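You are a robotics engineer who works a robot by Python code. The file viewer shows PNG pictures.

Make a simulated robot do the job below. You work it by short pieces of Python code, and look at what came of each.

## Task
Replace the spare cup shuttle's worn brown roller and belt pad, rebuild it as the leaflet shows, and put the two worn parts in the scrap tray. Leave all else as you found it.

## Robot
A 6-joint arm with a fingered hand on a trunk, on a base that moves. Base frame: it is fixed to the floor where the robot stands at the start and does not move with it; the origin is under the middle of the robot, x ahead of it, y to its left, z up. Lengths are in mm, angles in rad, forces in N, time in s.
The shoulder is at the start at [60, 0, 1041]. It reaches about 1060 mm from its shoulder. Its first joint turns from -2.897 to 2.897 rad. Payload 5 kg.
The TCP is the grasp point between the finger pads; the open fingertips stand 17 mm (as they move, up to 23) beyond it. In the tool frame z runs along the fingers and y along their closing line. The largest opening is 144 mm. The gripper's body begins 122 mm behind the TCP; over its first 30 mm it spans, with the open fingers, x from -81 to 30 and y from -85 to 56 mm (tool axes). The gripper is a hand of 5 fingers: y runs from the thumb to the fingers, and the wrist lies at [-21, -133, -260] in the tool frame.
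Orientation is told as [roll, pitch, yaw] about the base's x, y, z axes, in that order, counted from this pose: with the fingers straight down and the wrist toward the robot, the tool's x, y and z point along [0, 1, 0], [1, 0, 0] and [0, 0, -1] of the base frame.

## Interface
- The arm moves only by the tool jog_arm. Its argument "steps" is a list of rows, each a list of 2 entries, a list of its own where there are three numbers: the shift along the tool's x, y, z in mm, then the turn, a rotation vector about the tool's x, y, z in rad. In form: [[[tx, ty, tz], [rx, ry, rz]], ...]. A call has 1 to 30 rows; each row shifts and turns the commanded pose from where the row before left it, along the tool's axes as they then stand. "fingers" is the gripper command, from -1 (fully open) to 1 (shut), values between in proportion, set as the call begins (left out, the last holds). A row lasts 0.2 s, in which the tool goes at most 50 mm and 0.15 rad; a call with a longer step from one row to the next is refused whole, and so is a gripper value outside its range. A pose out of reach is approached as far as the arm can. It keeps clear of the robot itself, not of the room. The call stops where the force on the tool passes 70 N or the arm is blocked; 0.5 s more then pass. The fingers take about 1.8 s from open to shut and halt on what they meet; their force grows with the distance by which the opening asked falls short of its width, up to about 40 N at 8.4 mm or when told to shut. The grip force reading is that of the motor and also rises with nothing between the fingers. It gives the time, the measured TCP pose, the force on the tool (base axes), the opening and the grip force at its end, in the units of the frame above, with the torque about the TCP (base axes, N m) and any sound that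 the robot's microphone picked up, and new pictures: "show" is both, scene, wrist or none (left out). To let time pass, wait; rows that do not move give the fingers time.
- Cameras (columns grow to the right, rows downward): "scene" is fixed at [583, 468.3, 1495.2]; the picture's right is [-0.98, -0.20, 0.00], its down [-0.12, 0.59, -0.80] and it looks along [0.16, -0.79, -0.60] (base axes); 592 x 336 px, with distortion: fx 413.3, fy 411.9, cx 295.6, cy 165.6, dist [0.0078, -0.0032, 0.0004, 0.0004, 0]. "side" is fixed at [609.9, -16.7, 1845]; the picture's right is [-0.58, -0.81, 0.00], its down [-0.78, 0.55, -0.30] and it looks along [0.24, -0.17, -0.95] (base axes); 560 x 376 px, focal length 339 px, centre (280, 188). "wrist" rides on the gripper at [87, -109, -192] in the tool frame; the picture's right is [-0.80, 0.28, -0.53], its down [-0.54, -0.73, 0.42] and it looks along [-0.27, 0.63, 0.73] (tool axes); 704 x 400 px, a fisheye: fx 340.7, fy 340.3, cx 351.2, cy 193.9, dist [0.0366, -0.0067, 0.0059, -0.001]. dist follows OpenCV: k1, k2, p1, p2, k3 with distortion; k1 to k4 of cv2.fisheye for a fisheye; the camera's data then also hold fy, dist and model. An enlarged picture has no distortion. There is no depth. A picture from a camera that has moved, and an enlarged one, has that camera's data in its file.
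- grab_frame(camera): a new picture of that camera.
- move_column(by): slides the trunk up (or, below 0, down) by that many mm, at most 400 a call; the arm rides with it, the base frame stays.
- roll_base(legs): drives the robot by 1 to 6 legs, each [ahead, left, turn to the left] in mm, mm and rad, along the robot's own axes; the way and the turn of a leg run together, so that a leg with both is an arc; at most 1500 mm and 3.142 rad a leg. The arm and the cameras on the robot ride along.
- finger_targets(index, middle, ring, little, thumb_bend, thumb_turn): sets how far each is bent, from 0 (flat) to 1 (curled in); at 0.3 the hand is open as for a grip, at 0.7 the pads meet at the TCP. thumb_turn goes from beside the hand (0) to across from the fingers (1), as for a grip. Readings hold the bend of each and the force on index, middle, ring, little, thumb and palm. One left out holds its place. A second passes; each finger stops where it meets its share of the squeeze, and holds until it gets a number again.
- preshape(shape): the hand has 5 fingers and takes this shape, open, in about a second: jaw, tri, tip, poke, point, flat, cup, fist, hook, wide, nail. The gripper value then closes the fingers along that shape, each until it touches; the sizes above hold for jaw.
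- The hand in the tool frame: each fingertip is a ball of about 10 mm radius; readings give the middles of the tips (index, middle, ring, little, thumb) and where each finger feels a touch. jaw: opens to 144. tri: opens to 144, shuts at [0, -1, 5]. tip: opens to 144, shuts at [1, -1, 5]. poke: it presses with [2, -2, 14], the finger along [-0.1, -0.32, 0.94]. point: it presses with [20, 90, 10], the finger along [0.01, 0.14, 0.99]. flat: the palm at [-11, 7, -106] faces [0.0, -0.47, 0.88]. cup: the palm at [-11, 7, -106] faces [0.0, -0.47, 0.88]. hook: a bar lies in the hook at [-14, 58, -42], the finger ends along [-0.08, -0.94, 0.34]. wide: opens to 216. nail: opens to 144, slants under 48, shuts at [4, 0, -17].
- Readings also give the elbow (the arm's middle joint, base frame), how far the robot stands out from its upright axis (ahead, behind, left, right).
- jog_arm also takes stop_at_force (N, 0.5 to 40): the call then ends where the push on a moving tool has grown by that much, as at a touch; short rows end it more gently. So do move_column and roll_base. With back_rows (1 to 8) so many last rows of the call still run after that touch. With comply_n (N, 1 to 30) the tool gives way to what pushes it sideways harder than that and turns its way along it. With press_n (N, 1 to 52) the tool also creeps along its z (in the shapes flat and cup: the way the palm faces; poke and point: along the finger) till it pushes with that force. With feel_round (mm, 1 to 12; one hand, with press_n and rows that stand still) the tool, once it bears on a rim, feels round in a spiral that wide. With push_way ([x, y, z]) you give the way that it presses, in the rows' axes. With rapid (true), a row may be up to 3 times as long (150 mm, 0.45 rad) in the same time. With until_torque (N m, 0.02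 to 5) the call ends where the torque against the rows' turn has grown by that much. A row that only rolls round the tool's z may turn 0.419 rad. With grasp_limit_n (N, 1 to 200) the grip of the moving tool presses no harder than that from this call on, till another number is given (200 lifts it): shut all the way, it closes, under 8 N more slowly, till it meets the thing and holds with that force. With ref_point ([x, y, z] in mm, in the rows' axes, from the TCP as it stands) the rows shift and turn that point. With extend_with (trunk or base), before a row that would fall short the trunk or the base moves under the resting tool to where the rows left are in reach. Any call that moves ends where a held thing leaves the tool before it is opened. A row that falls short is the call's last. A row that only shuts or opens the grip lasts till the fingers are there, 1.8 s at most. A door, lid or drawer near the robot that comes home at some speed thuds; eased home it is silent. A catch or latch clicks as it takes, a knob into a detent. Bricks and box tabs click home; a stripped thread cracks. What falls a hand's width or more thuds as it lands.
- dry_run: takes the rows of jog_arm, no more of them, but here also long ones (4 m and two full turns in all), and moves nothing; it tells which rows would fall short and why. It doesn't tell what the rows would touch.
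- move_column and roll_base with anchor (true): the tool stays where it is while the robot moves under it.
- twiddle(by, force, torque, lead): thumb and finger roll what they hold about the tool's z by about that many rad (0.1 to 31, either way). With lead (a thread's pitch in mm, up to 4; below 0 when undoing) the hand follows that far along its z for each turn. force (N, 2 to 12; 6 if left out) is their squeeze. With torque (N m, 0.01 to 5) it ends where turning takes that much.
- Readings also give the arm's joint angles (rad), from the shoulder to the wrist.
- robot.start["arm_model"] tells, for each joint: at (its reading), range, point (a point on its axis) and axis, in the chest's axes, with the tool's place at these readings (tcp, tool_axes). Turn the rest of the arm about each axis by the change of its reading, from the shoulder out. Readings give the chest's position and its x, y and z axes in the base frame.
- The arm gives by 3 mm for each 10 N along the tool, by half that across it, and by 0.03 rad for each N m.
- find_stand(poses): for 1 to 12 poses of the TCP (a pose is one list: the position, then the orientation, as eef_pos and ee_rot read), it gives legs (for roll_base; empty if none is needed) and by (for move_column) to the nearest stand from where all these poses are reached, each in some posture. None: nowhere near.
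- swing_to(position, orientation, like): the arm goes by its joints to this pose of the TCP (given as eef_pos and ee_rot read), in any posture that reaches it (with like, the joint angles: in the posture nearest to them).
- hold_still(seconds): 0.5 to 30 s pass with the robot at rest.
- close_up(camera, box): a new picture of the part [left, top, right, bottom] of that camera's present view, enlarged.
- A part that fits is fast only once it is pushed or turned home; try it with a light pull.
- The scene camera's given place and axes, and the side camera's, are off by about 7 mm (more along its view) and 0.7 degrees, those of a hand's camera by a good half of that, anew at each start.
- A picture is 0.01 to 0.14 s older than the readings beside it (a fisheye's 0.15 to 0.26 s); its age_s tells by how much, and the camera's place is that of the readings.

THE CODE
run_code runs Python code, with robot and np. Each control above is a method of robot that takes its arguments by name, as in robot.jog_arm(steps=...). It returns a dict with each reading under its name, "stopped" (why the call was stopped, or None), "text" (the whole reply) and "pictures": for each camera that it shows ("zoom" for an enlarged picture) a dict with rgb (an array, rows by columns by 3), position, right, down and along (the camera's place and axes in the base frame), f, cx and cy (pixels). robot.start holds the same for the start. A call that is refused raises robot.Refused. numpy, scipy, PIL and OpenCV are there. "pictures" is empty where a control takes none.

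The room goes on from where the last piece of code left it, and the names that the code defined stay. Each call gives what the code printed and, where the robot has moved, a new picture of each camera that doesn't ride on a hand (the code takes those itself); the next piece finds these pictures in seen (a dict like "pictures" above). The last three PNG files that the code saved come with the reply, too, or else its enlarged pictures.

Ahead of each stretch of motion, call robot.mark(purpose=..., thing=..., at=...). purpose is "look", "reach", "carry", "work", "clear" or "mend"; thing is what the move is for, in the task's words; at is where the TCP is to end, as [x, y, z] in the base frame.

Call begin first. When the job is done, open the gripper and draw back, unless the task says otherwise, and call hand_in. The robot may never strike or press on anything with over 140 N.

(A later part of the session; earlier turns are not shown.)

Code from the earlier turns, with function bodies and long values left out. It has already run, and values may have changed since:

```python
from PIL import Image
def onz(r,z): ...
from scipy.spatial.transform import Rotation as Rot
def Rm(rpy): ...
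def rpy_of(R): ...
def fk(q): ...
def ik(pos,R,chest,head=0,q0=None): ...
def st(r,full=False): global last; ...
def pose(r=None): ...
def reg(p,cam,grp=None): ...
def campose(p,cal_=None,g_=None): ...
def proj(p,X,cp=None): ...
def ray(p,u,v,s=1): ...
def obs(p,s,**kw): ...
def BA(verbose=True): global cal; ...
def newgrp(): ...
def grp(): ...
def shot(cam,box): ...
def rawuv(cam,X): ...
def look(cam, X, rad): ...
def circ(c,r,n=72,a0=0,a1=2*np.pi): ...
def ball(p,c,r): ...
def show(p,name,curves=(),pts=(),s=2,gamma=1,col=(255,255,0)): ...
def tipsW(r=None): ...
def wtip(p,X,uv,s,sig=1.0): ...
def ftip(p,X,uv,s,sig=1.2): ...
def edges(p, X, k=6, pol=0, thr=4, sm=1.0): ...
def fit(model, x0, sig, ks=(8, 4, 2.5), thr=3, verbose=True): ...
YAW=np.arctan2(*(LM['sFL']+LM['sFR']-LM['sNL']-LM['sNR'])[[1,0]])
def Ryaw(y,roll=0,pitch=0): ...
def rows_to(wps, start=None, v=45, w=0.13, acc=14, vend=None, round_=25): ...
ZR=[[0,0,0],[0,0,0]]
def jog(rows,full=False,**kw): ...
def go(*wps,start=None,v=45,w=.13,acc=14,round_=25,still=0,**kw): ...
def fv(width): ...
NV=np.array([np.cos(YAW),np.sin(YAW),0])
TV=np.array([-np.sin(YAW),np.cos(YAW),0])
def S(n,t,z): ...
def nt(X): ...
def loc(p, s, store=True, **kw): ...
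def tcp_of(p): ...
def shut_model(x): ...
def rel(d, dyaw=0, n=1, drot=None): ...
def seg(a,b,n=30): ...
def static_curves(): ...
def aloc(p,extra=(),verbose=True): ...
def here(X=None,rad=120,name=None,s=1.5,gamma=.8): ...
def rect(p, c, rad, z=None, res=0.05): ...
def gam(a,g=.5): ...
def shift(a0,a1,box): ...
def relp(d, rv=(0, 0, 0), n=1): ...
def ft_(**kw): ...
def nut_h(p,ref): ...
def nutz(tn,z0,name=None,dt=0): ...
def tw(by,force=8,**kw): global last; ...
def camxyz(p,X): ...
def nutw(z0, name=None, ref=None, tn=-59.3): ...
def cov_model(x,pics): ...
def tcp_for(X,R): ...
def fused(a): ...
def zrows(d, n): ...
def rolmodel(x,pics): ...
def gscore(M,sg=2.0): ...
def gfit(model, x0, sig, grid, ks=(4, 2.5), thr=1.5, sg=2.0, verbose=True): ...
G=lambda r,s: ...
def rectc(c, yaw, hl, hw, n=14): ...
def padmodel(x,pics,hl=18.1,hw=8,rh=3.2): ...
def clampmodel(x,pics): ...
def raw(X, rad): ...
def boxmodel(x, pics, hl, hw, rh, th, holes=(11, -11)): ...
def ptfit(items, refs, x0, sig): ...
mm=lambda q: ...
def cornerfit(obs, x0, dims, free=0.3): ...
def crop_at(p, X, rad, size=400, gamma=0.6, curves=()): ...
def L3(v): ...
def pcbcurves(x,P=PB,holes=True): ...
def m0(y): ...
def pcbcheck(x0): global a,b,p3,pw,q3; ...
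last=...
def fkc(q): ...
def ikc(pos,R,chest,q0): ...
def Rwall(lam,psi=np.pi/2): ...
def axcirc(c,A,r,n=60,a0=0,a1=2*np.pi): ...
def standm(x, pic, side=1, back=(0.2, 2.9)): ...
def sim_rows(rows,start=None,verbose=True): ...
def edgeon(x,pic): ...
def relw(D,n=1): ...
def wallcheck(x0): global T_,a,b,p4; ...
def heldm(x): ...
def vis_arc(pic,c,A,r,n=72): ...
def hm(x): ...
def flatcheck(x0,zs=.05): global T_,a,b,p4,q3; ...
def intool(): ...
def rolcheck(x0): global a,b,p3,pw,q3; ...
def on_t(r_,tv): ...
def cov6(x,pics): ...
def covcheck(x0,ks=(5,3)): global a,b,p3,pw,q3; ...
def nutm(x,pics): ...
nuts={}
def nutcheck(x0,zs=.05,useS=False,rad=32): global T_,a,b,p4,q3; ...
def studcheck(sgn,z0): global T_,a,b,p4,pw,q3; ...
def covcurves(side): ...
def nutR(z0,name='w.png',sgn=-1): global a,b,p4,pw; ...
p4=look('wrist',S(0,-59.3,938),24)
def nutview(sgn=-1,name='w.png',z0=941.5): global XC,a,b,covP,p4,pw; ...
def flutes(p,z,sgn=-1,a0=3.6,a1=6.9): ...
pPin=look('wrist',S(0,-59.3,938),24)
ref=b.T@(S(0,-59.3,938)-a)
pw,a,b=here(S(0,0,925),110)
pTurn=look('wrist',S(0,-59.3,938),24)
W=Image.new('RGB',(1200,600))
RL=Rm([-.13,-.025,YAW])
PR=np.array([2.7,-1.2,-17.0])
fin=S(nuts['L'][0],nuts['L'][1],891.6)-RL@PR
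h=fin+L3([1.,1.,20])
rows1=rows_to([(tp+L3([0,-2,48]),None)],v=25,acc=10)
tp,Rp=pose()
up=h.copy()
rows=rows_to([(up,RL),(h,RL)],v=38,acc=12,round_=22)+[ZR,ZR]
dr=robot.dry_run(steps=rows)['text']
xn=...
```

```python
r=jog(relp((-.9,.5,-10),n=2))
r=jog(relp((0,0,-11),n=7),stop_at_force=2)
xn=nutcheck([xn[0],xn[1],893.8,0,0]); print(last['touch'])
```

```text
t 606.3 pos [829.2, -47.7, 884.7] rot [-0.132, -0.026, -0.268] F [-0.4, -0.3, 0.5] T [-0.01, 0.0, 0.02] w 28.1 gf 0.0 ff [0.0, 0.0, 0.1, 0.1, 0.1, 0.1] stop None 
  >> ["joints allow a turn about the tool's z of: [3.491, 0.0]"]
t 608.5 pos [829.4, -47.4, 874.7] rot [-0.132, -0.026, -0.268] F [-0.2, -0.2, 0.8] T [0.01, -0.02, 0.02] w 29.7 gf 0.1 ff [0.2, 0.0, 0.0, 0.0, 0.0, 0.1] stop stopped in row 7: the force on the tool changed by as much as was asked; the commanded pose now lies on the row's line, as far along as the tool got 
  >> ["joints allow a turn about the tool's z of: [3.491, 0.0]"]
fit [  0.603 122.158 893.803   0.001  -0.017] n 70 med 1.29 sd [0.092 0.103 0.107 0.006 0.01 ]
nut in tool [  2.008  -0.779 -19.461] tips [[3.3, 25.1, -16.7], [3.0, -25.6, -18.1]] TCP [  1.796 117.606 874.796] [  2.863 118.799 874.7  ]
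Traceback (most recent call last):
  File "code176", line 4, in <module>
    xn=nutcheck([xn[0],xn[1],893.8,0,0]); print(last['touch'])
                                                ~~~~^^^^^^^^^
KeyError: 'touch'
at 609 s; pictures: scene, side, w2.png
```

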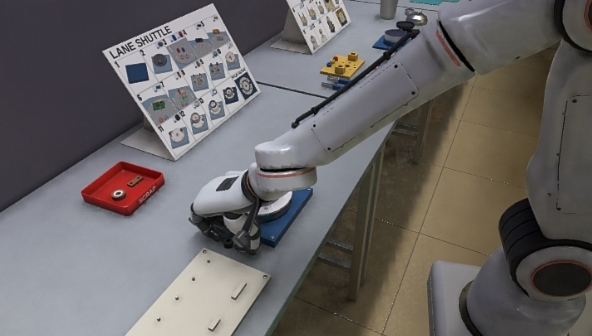

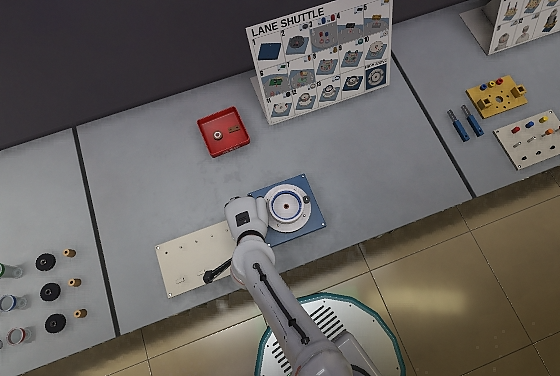

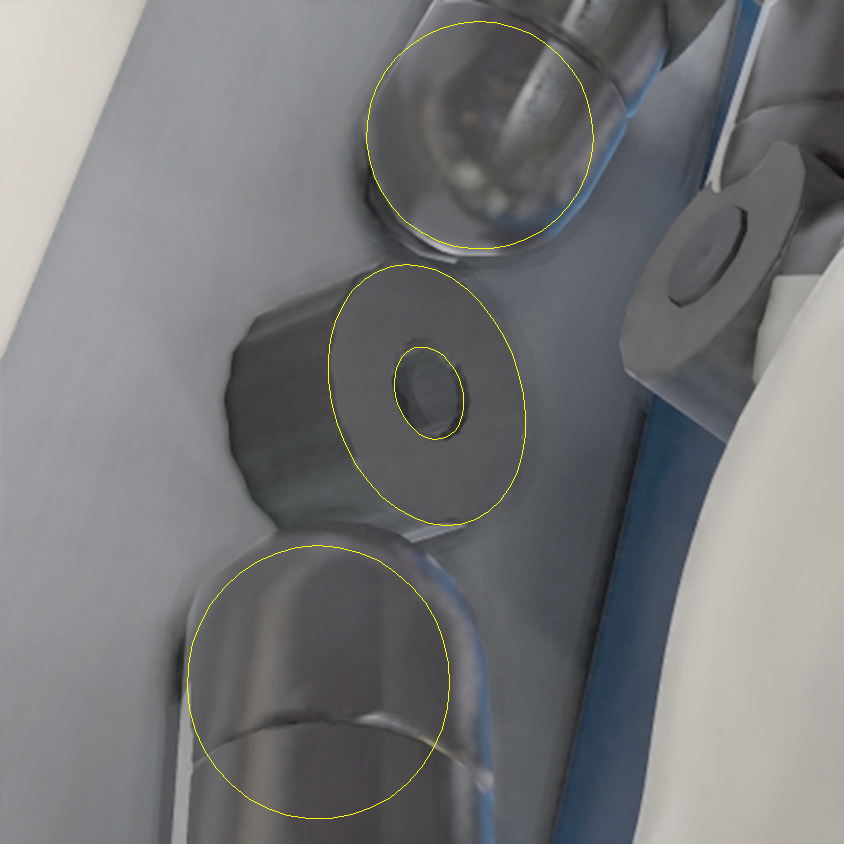

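```python
r=jog([ZR]*6,fingers=1,grasp_limit_n=5,press_n=3)
robot.mark(purpose='carry',thing='left thumb nut',at=S(1.3,55,924).tolist())
r=jog(relp((0,0,8),n=2)+[ZR,ZR])
tp,Rp=pose(); xn=nutcheck([*(nt(tp+Rp@np.array([2.2,-.8,-19.4]))-[1,1,.3]),0,0],zs=.3)
```

```text
t 611.3 pos [829.5, -47.3, 874.6] rot [-0.131, -0.028, -0.264] F [-0.5, 0.5, 3.0] T [0.0, -0.04, -0.01] w 15.9 gf 4.9 ff [5.8, 0.0, 0.0, 0.0, 3.7, 0.1] stop None 
  >> ['mean force: [0.36, 0.55, 2.68]', 'touch: [[6.5, 8.7, -12.5], -, -, -, [3.7, -11.0, -18.3]]', "joints allow a turn about the tool's z of: [3.491, 0.0]"]
t 612.1 pos [830.2, -47.7, 882.3] rot [-0.132, -0.026, -0.266] F [0.1, -0.1, -0.2] T [0.0, 0.01, -0.01] w 14.3 gf 4.5 ff [4.4, 0.0, 0.0, 0.1, 4.4, 0.1] stop None 
  >> ['mean force: [-0.18, -0.05, -0.02]', 'touch: [[4.2, 8.8, -16.0], -, -, -, [3.9, -11.4, -16.5]]', "joints allow a turn about the tool's z of: [3.491, 0.0]"]
fit [  0.442 122.044 900.978   0.027  -0.005] n 65 med 1.46 sd [0.44  0.426 0.615 0.012 0.012]
nut in tool [  2.626  -1.558 -19.238] tips [[5.2, 16.9, -15.3], [2.2, -21.5, -18.9]] TCP [  2.389 116.87  882.3  ] [  3.713 118.716 882.3  ]
at 612 s; pictures: scene, side, w2.png
```

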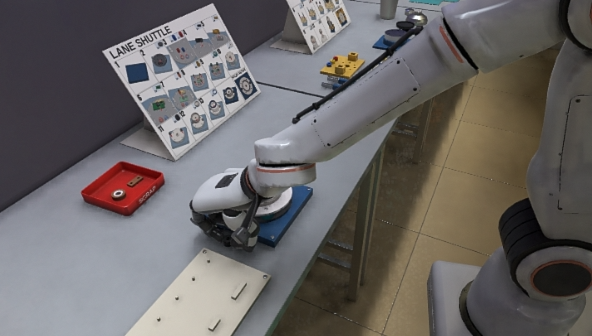

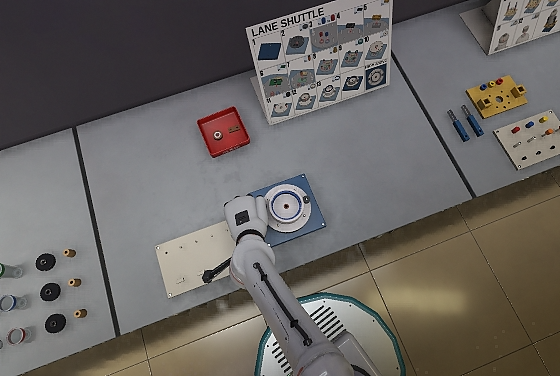

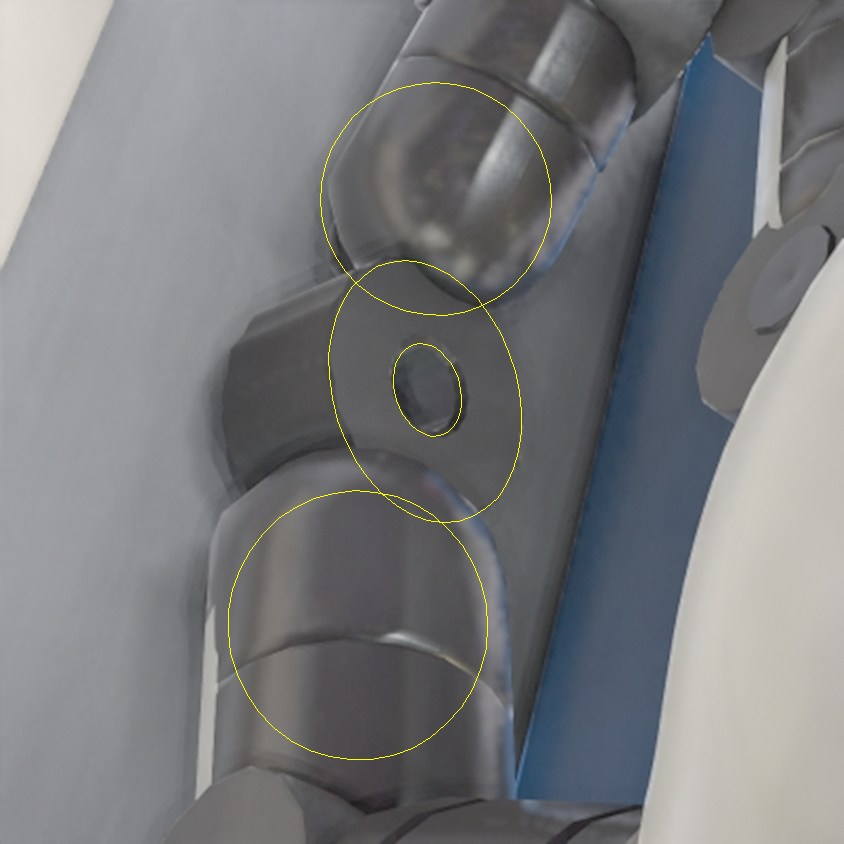

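```python
nT=np.array([2.6,-1.5,-19.3])
tp,Rp=pose()
tgt=S(0+1.1,59.3+1.1+2.3,954)-RL@nT
up=tp.copy(); up[2]=tgt[2]+12
r=go((up,None),(tgt+[0,0,12],RL),(tgt,RL),v=20,acc=6,round_=12,still=2)
q3=look('scene',S(0,0,930),80)
XC=[]
def leftcheck():
    global pw,a,b,p4,q3
    pw,a,b=here(S(0,45,915),140); c_=nt(a+b@nT); X=S(0,59.3,c_[2]-8)
    p4=look('wrist',X,32); q3=look('scene',X,35)
    def mm(x):
        Rr=Rot.from_rotvec(x[3]*NV+x[4]*TV).as_matrix(); c=S(*x[:3])
        return [(p_,circ([0,0,0],3.8,30)@Rr.T+c) for p_ in(p4,q3)]+[(p_,circ([0,0,-12.4],10.25,30,.6,2.4)@Rr.T+c) for p_ in(p4,q3)]+[(p_,circ([0,0,0],10.2,30,.7,2.0)@Rr.T+c) for p_ in(p4,q3)]+[(p_,circ([0,0,0],10.2,30,3.8,5.2)@Rr.T+c) for p_ in(p4,q3)]
    x=gfit(mm,[*c_,0,0],[1.5,1.5,1,.04,.04],{0:np.arange(-1.5,1.6,.5),1:np.arange(-1.5,1.6,.5),2:[-1,0,1]},ks=(6,4),sg=4,thr=.8)
    cv=[circ(S(0,59.3,937.5),2.4,16),circ(S(0,59.3,x[2]),.7,12)]
    show(p4,'w.png',[c for k,c in mm(x) if k is p4]+cv,s=1.3,gamma=.5); show(q3,'s.png',[c for k,c in mm(x) if k is q3]+cv,s=1.8,gamma=.5); print('by hand',c_,'TCP',fused(a)); return x
if r['stopped'] is None: xn=leftcheck()
```

```text
t 614.6 pos [813.0, -108.4, 934.2] rot [-0.128, -0.024, -0.257] F [-0.2, 0.4, -0.4] T [0.01, 0.01, 0.03] w 14.3 gf 5.1 ff [4.4, 0.1, 0.0, 0.0, 4.4, 0.0] stop None 
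  >> ['mean force: [-0.08, -0.05, -0.17]', 'touch: [[3.6, 9.0, -16.1], -, -, -, [3.8, -10.5, -16.8]]', "joints allow a turn about the tool's z of: [0.0, 0.0]"]
aloc [-0.111 -1.399 -0.654 -0.027  0.088  0.176] n 158 med 0.52 TCP [  1.519  54.882 933.019] [-128.08   -22.207    2.191]
fit [ -1.062  61.167 953.303  -0.009   0.071] n 232 med 0.93 sd [0.21  0.192 0.283 0.005 0.013]
by hand [ -0.409  59.922 951.791] TCP [  1.549  54.795 933.548]
at 615 s; pictures: scene, side, w.png, s.png
```

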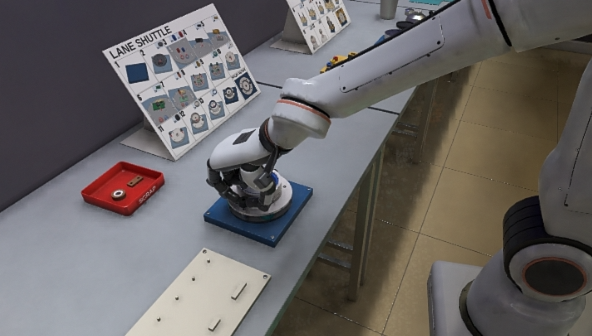

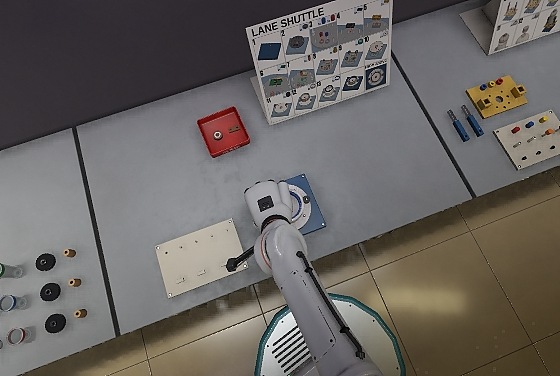

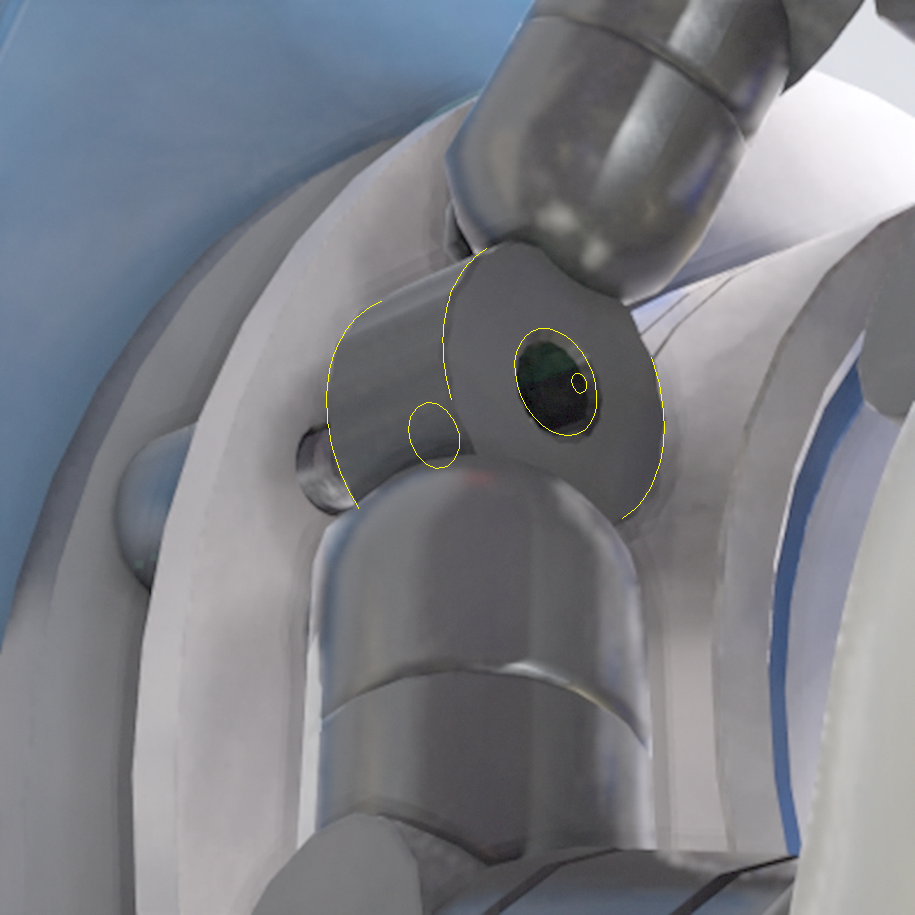

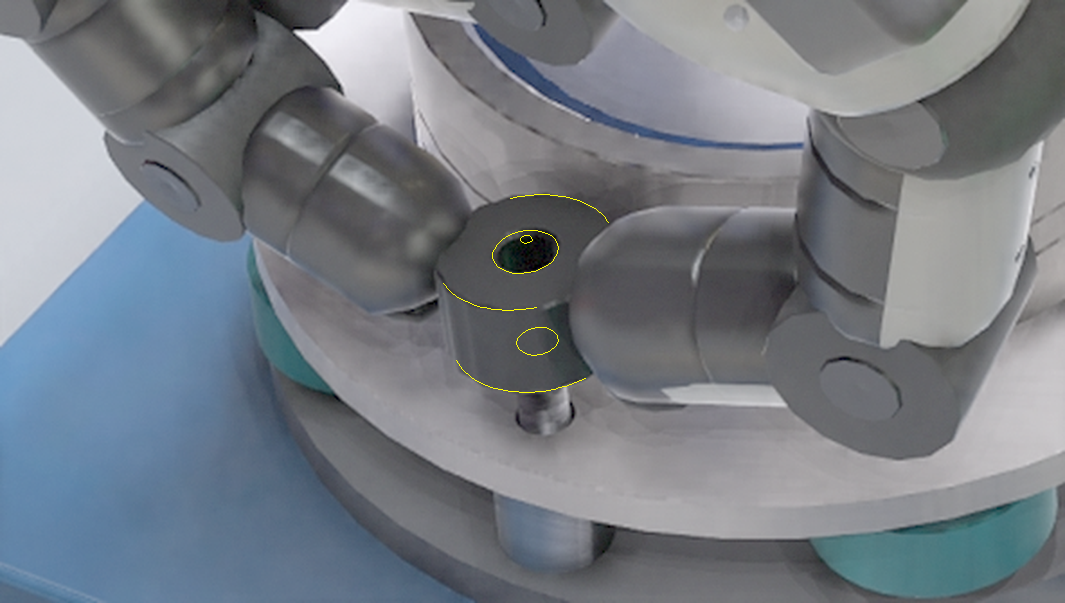

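```python
r=jog(relp((.9,-1.0,-1.0),n=2)+[ZR,ZR])
xn=leftcheck()
```

```text
t 615.5 pos [813.2, -108.9, 934.5] rot [-0.128, -0.026, -0.257] F [-0.6, 0.2, -0.2] T [0.0, 0.0, -0.01] w 14.3 gf 5.1 ff [4.4, 0.0, 0.0, 0.0, 4.3, 0.1] stop None 
  >> ['mean force: [-0.39, 0.19, 0.12]', 'touch: [[4.2, 8.7, -15.4], -, -, -, [4.5, -11.0, -17.3]]', "joints allow a turn about the tool's z of: [0.0, 0.0]"]
aloc [ 0.037 -1.298 -1.574  0.067 -0.134 -0.005] n 158 med 0.60 TCP [  2.151  54.418 933.022] [-129.722  -21.689    1.543]
fit [ -0.159  60.448 952.807  -0.012   0.062] n 226 med 1.0 sd [0.214 0.197 0.296 0.006 0.013]
by hand [  0.236  59.49  951.786] TCP [  2.103  54.339 933.729]
at 616 s; pictures: scene, side, w.png, s.png
```

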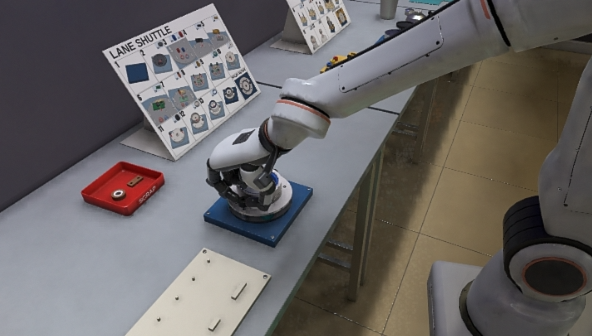

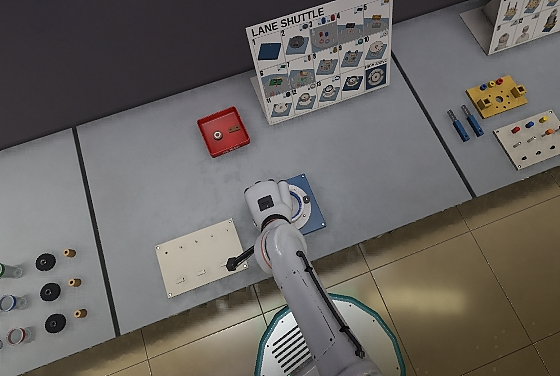

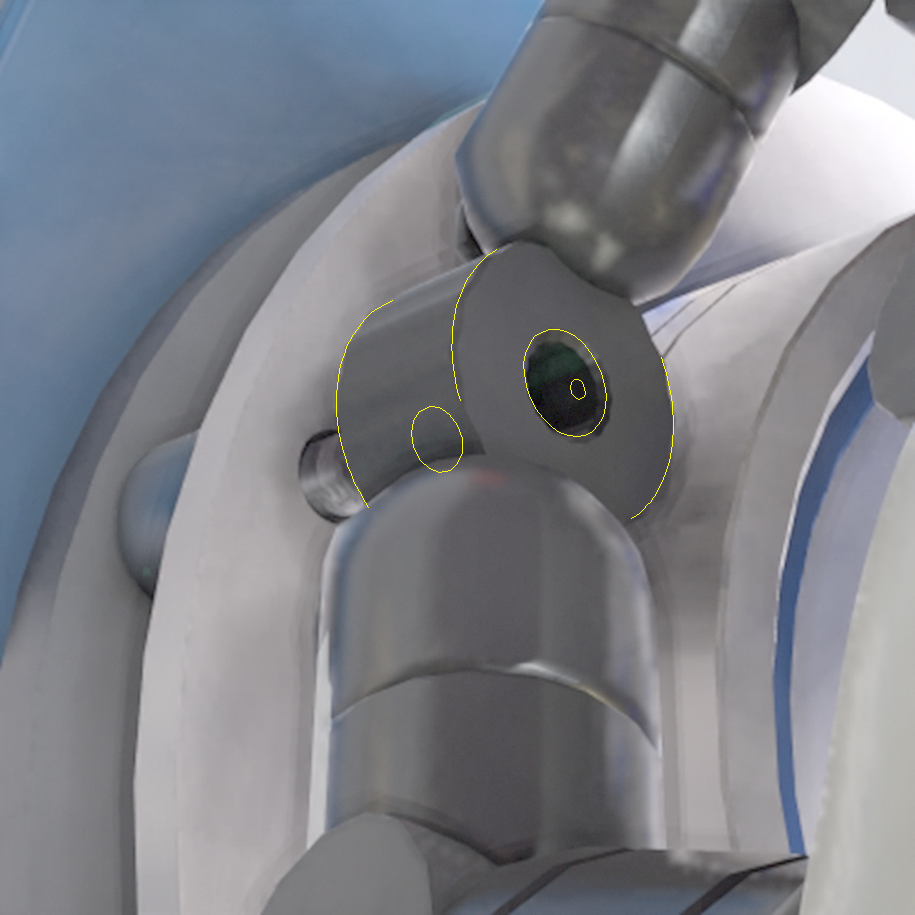

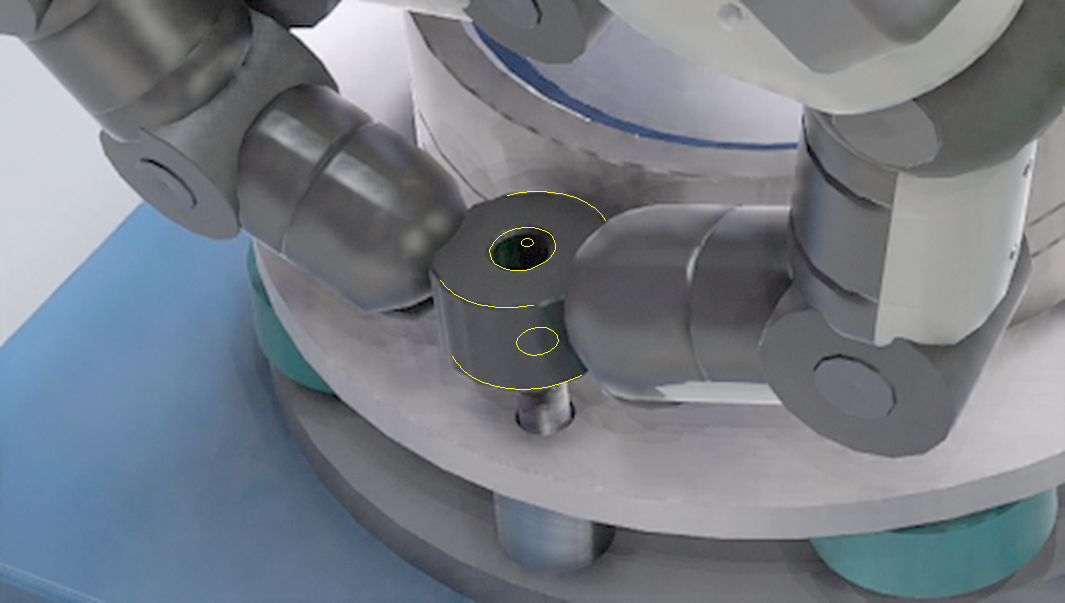

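```python
r=jog(relp((0,-.4,-1.2))+relp((0,0,-9),n=8),stop_at_force=2)
def leftview(z0):
    global pw,a,b,p4,q3
    pw,a,b=here(S(0,45,915),140); X=S(0,59.3,938)
    p4=look('wrist',X,30); q3=look('scene',X,35)
    def mm(x,pics):
        c=S(0,59.3,x[0])
        return [(p_,k) for p_ in pics for k in (circ(c,3.8,30),circ(c-[0,0,12.4],10.25,30,.6,2.4),circ(c,10.2,30,.7,2.0),circ(c,10.2,30,3.8,5.2))]
    zs=[gfit(lambda x:mm(x,[p_]),[z0],[2],{0:np.arange(-3,3.1,.25)},ks=(6,4),sg=3,thr=.8,verbose=False)[0] for p_ in(p4,q3)]
    show(p4,'w.png',[c for k,c in mm([zs[0]],[p4])],s=1.3,gamma=.5); show(q3,'s.png',[c for k,c in mm([zs[1]],[q3])],s=1.8,gamma=.5); print('nut top (wrist, scene)',np.round(zs,2),'TCP',fused(a),[nt(t_).round(1) for t_ in a+np.array(last['fingertips'])[[0,4]]@b.T]); return zs
zs=leftview(943.5)
```

```text
t 617.8 pos [813.4, -109.1, 925.2] rot [-0.13, -0.024, -0.257] F [-0.6, 0.3, -1.2] T [-0.03, -0.04, 0.0] w 14.1 gf 4.8 ff [4.1, 0.1, 0.0, 0.0, 5.0, 0.0] stop stopped in row 9: the force on the tool changed by as much as was asked; the commanded pose now lies on the row's line, as far along as the tool got 
  >> ['touch: [[4.1, 9.5, -15.6], -, -, -, [4.6, -12.1, -17.2]]', "joints allow a turn about the tool's z of: [0.0, 0.0]"]
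aloc [-1.183 -0.753 -0.586  0.088 -0.031 -0.245] n 155 med 0.53 TCP [  2.447  53.47  924.614] [-130.346  -21.99     2.57 ]
nut top (wrist, scene) [943.82 943.91] TCP [  2.386  53.592 924.785] [array([ 18.3,  60.2, 939.5]), array([-19.5,  58.1, 942.6])]
at 618 s; pictures: scene, side, w.png, s.png
```

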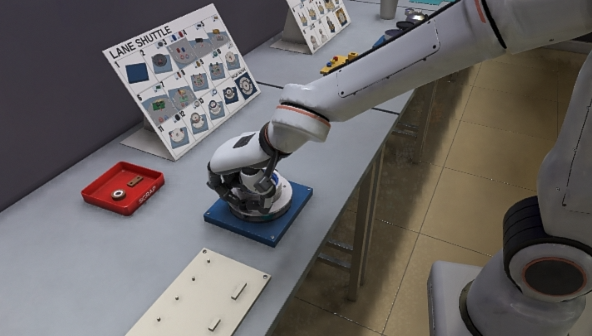

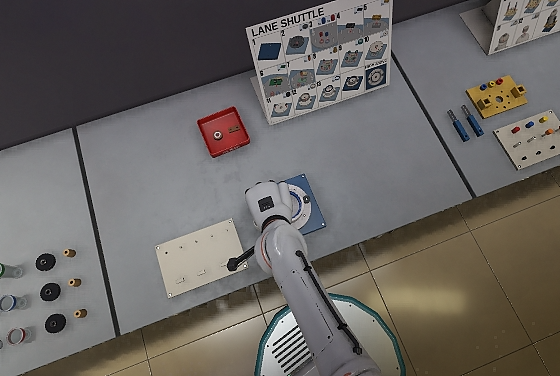

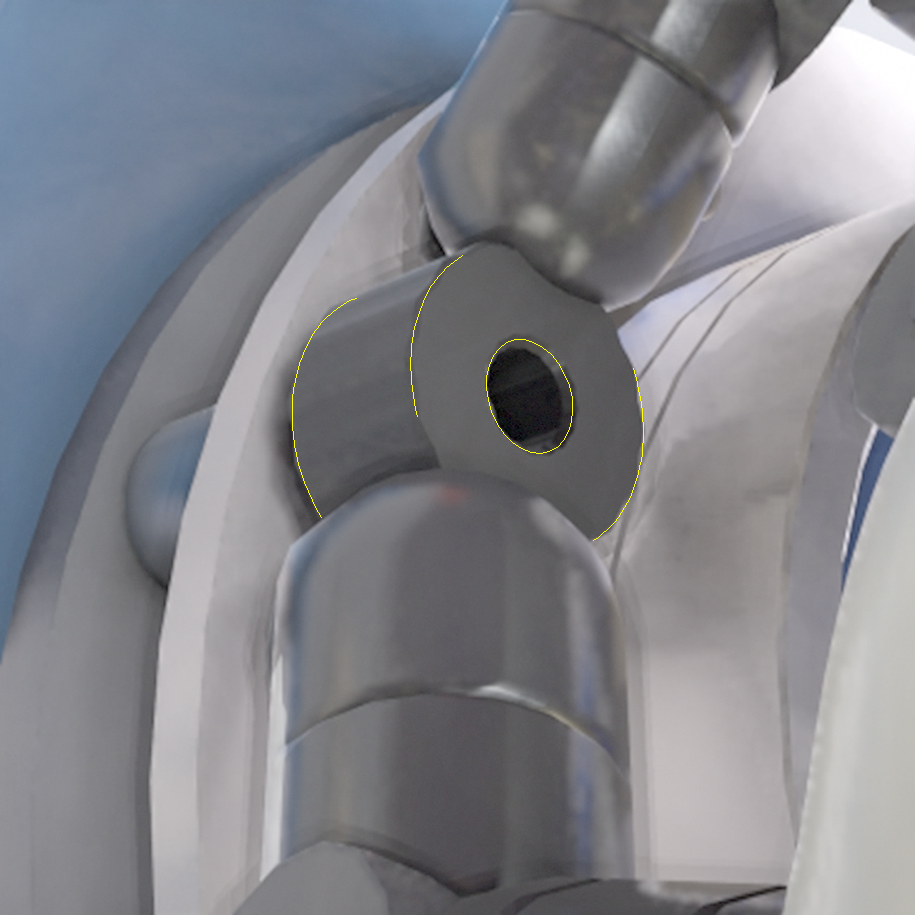

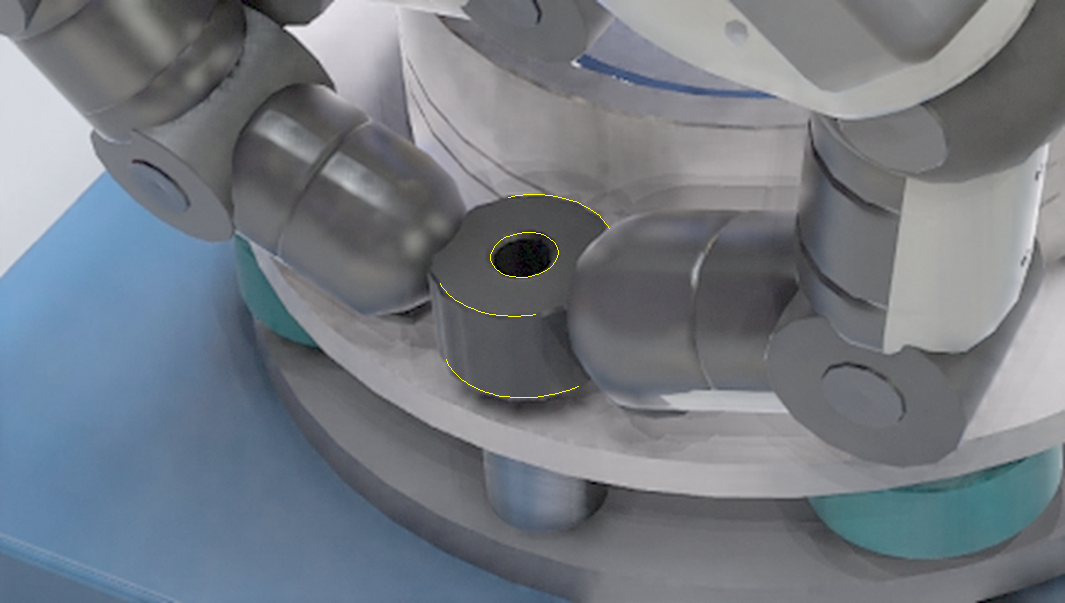

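```python
robot.mark(purpose='work',thing='left thumb nut',at=S(2.2,56,924).tolist())
ref=b.T@(S(0,59.3,941)-a)
r=jog([ZR]+relp((0,2.3,0),(0,0,-.06),n=2)+[ZR],fingers=fv(23),ref_point=ref.round(2).tolist(),grasp_limit_n=12)
r=tw(8,force=8)
zs=leftview(942.8)
```

```text
t 619.9 pos [814.0, -107.7, 927.2] rot [-0.131, -0.025, -0.317] F [0.7, 1.2, 0.3] T [0.01, 0.02, -0.04] w 23.4 gf 0.0 ff [0.0, 0.0, 0.0, 0.1, 0.1, 0.0] stop None 
  >> ["joints allow a turn about the tool's z of: [3.665, 0.0]"]
t 646.6 rolled 7.889 strokes 12 stop None w 21.9 F [0.2, 0.8, -0.3] []
aloc [-0.306 -1.257 -1.096 -0.114  0.264 -0.037] n 158 med 0.57 TCP [  2.441  55.305 925.472] [-128.386  -21.874  -59.342]
nut top (wrist, scene) [942.44 942.3 ] TCP [  2.491  55.334 926.089] [array([ 23.4,  65.8, 940.1]), array([-20.5,  56.9, 943.8])]
at 647 s; pictures: scene, side, w.png, s.png
```

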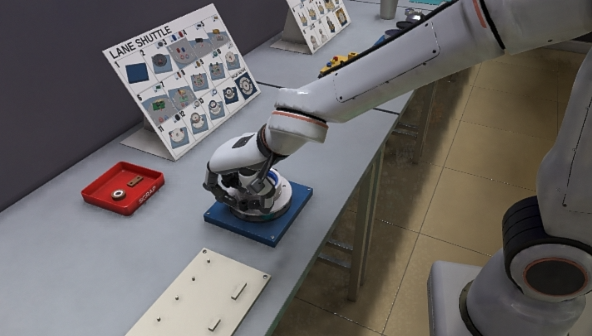

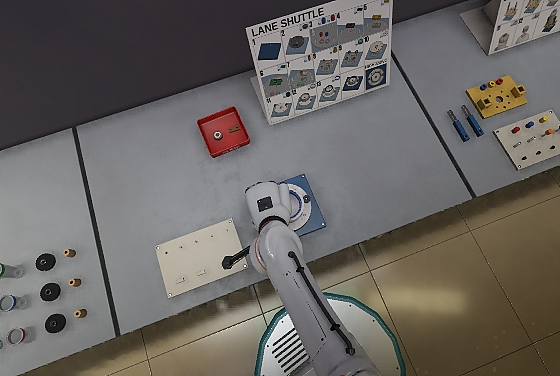

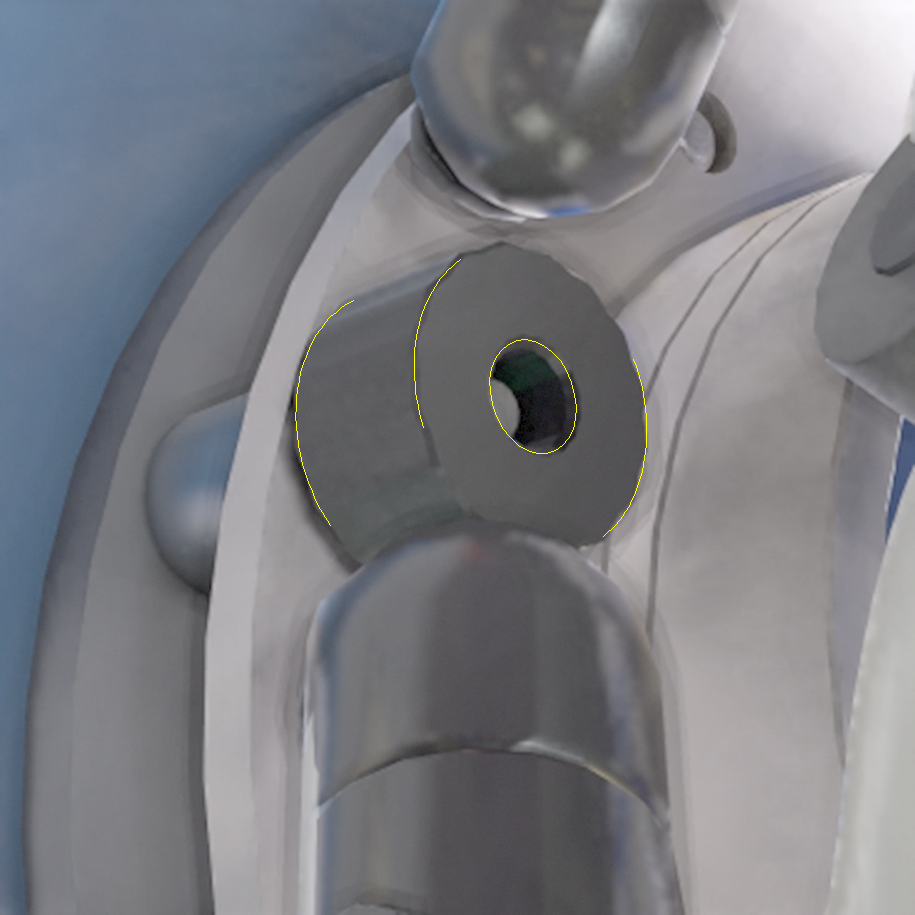

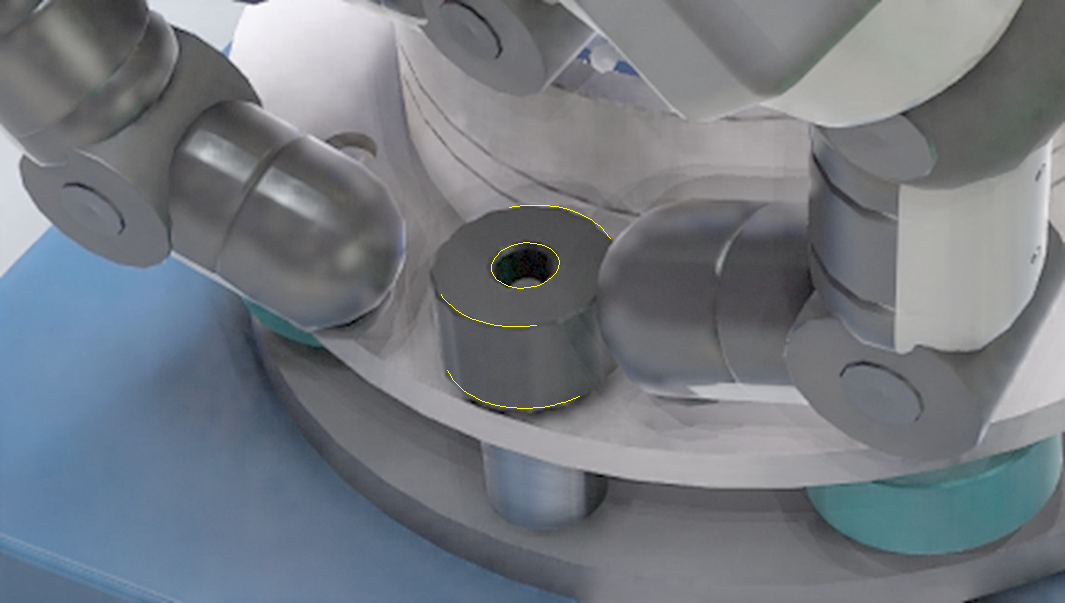

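```python
ref=b.T@(S(0,59.3,941)-a)
r=jog(relp((0,0,-3),(0,-.04,0),n=3),ref_point=ref.round(2).tolist(),stop_at_force=2.5)
r=tw(8,force=8)
zs=leftview(941.1)
```

```text
t 647.5 pos [814.8, -107.5, 922.9] rot [-0.127, -0.061, -0.317] F [0.2, 0.1, -0.6] T [0.0, 0.0, 0.03] w 24.9 gf 0.0 ff [0.0, 0.2, 0.0, 0.1, 0.1, 0.0] stop None 
  >> ["joints allow a turn about the tool's z of: [3.491, 0.0]"]
t 674.2 rolled 7.924 strokes 12 stop None w 19.4 F [-0.1, -0.2, -0.1] []
aloc [-0.921  0.312 -0.67  -0.007  0.215 -0.109] n 158 med 0.51 TCP [  3.025  55.63  922.249] [-126.088  -58.813  -60.12 ]
nut top (wrist, scene) [940.47 940.48] TCP [  3.251  55.923 922.76 ] [array([ 22.4,  66.9, 937.5]), array([-20.6,  56.4, 939.8])]
at 674 s; pictures: scene, side, w.png, s.png
```

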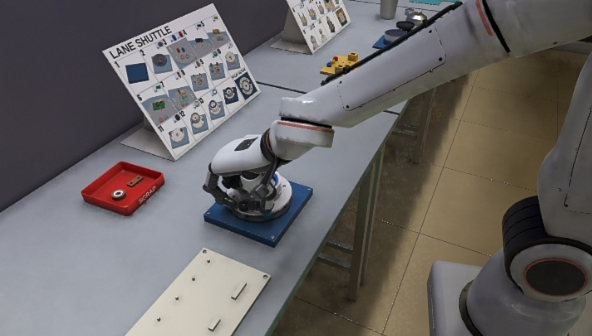

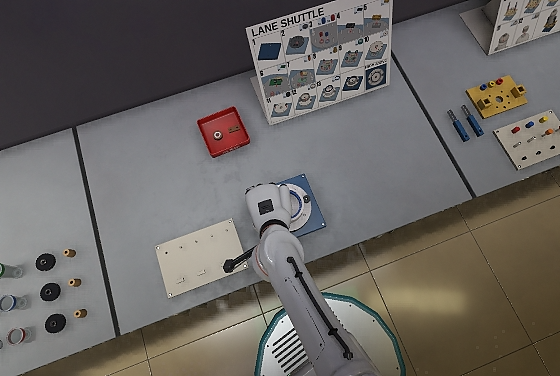

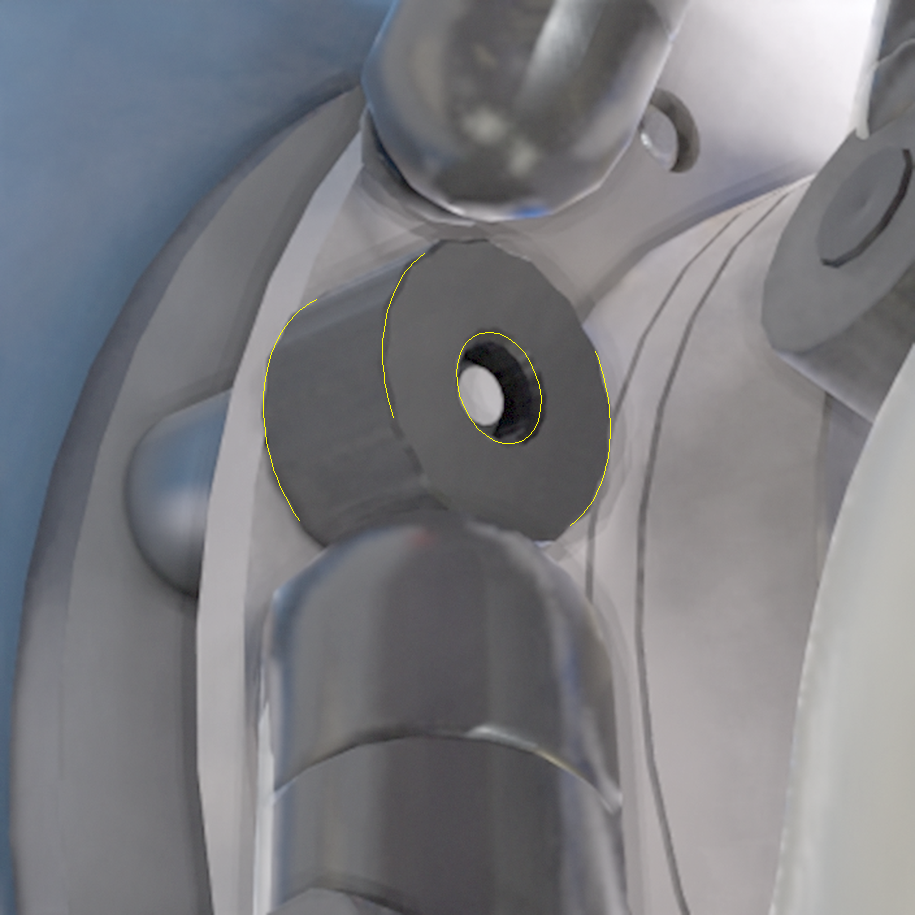

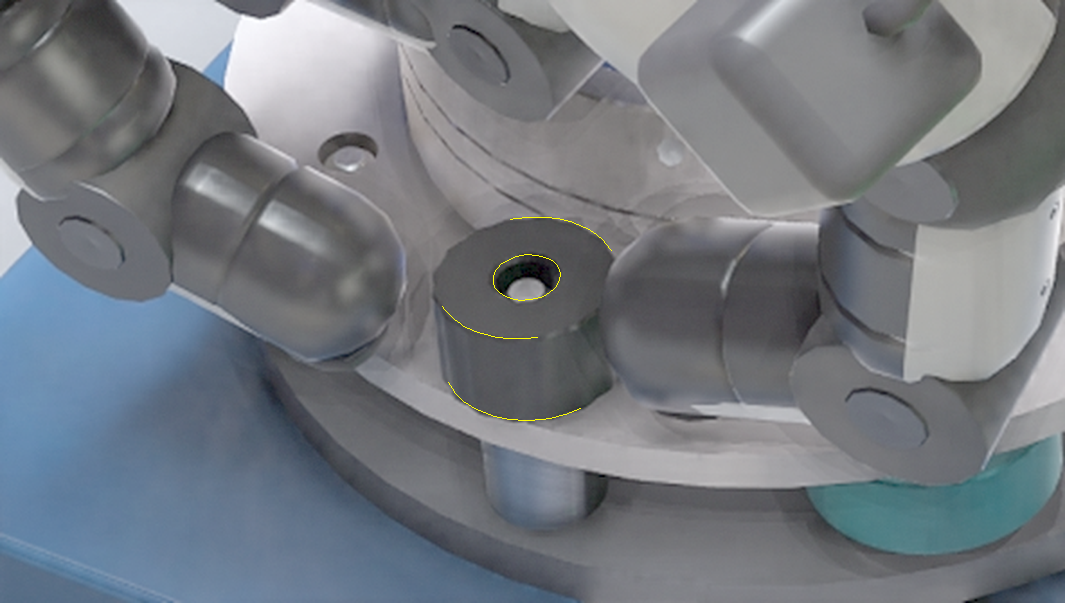

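```python
r=tw(8,force=8)
zs=leftview(939.6)
```

```text
t 685.4 rolled 2.688 strokes 4 stop it turns too hard, or the strokes slip, at about 0.16 N m w 19.2 F [3.3, 23.1, -2.7] []
aloc [-0.373 -0.101 -0.001 -0.049  0.193 -0.231] n 154 med 0.52 TCP [  2.698  63.657 922.449] [-130.998  -59.536  -51.07 ]
nut top (wrist, scene) [942.79 941.23] TCP [  2.889  63.645 923.38 ] [array([ 16.2,  71.7, 942.3]), array([-21.7,  72.1, 937.9])]
at 685 s; pictures: scene, side, w.png, s.png
```

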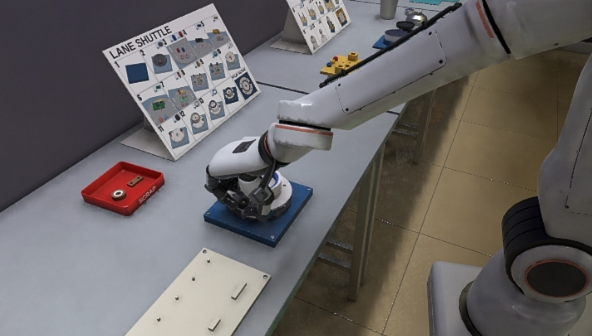

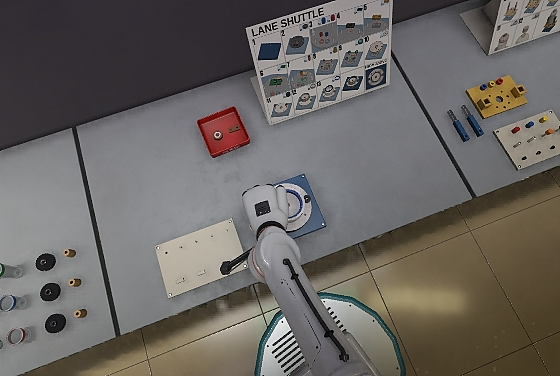

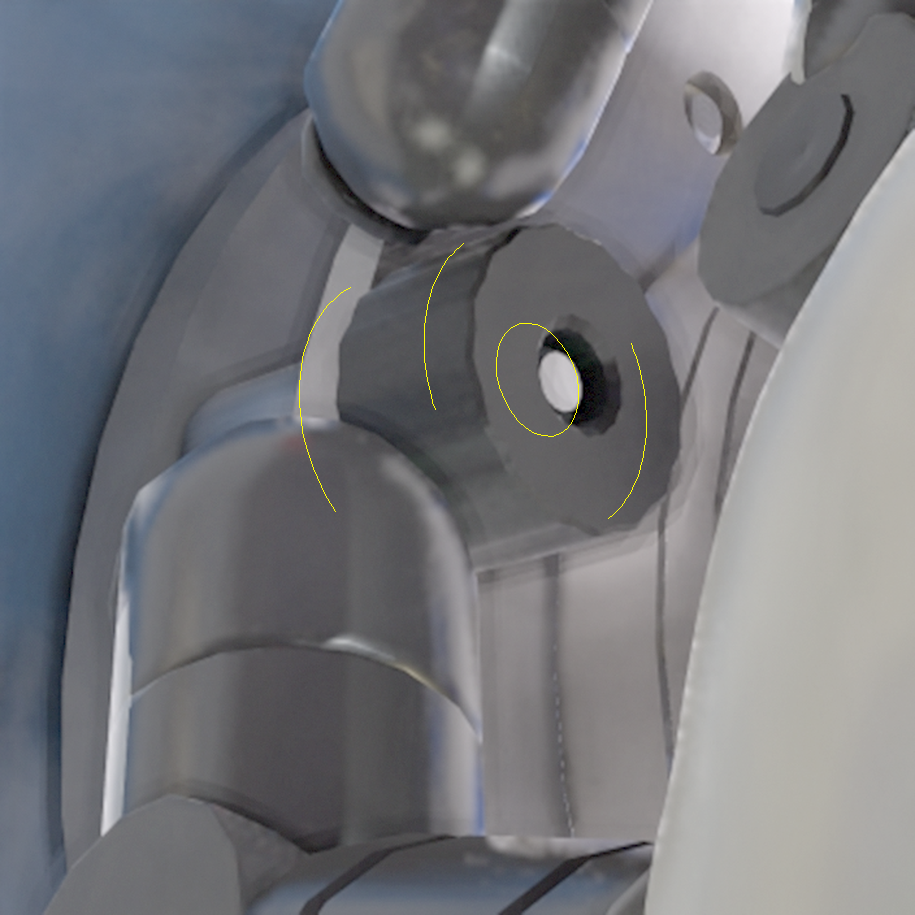

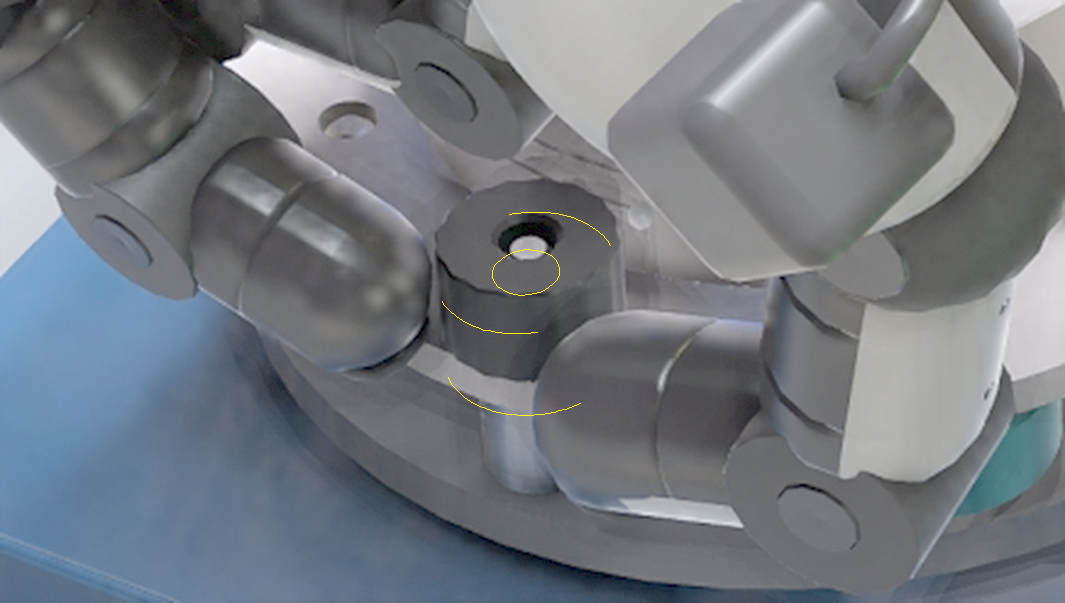

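```python
print(last['text'])
q3=look('scene',S(0,20,920),100); show(q3,'s.png',[circ(S(0,0,906.6),68.7,90,0,3.3),circ(S(-.9,.97,927.1),68.7,90,0,3.3)],s=2,gamma=.7)
```

```text
time_s: 685.4
eef_pos: [817.1, -100.1, 924.3]
ee_rot: [-0.131, -0.063, -0.31]
force: [3.3, 23.1, -2.7]
mean force: [-0.73, 0.24, 0.01]
ft_torque: [-0.19, 0.1, 0.06]
gripper_width: 19.2
grip_force: 0.0
shape: nail
bend: [0.75, 0.96, 0.97, 0.98, 0.48, 1.0]
finger forces: [19.2, 0.1, 0.0, 0.1, 3.1, 0.0]
fingertips: [[6.2, 14.2, -20.0], [-13.5, -4.6, -72.8], [-35.7, -8.9, -84.5], [-51.9, -9.4, -91.9], [4.9, -23.8, -17.7]]
touch: [[-0.1, 4.9, -10.7], -, -, -, [0.0, -15.9, -7.0]]
joint angles: [0.119, -0.047, 0.0, 2.278, -0.895, 0.367, 0.754]
elbow: [331.8, -2.1, 1396.3]
trunk travel left (down, up): [-450.0, 140.0]
robot x, y, heading: [249.6, -0.5, -0.002]
stands out: [645.0, 319.0, 319.0, 319.0]
chest position: [250.2, 3.4, 1040.8]
chest axes: [[1.0, -0.0012, -0.0009], [0.0012, 1.0, -0.0018], [0.0009, 0.0018, 1.0]]
fingers rolled: 2.688
strokes: 4
stopped: it turns too hard, or the strokes slip, at about 0.16 N m
at 685 s; pictures: s.png
```

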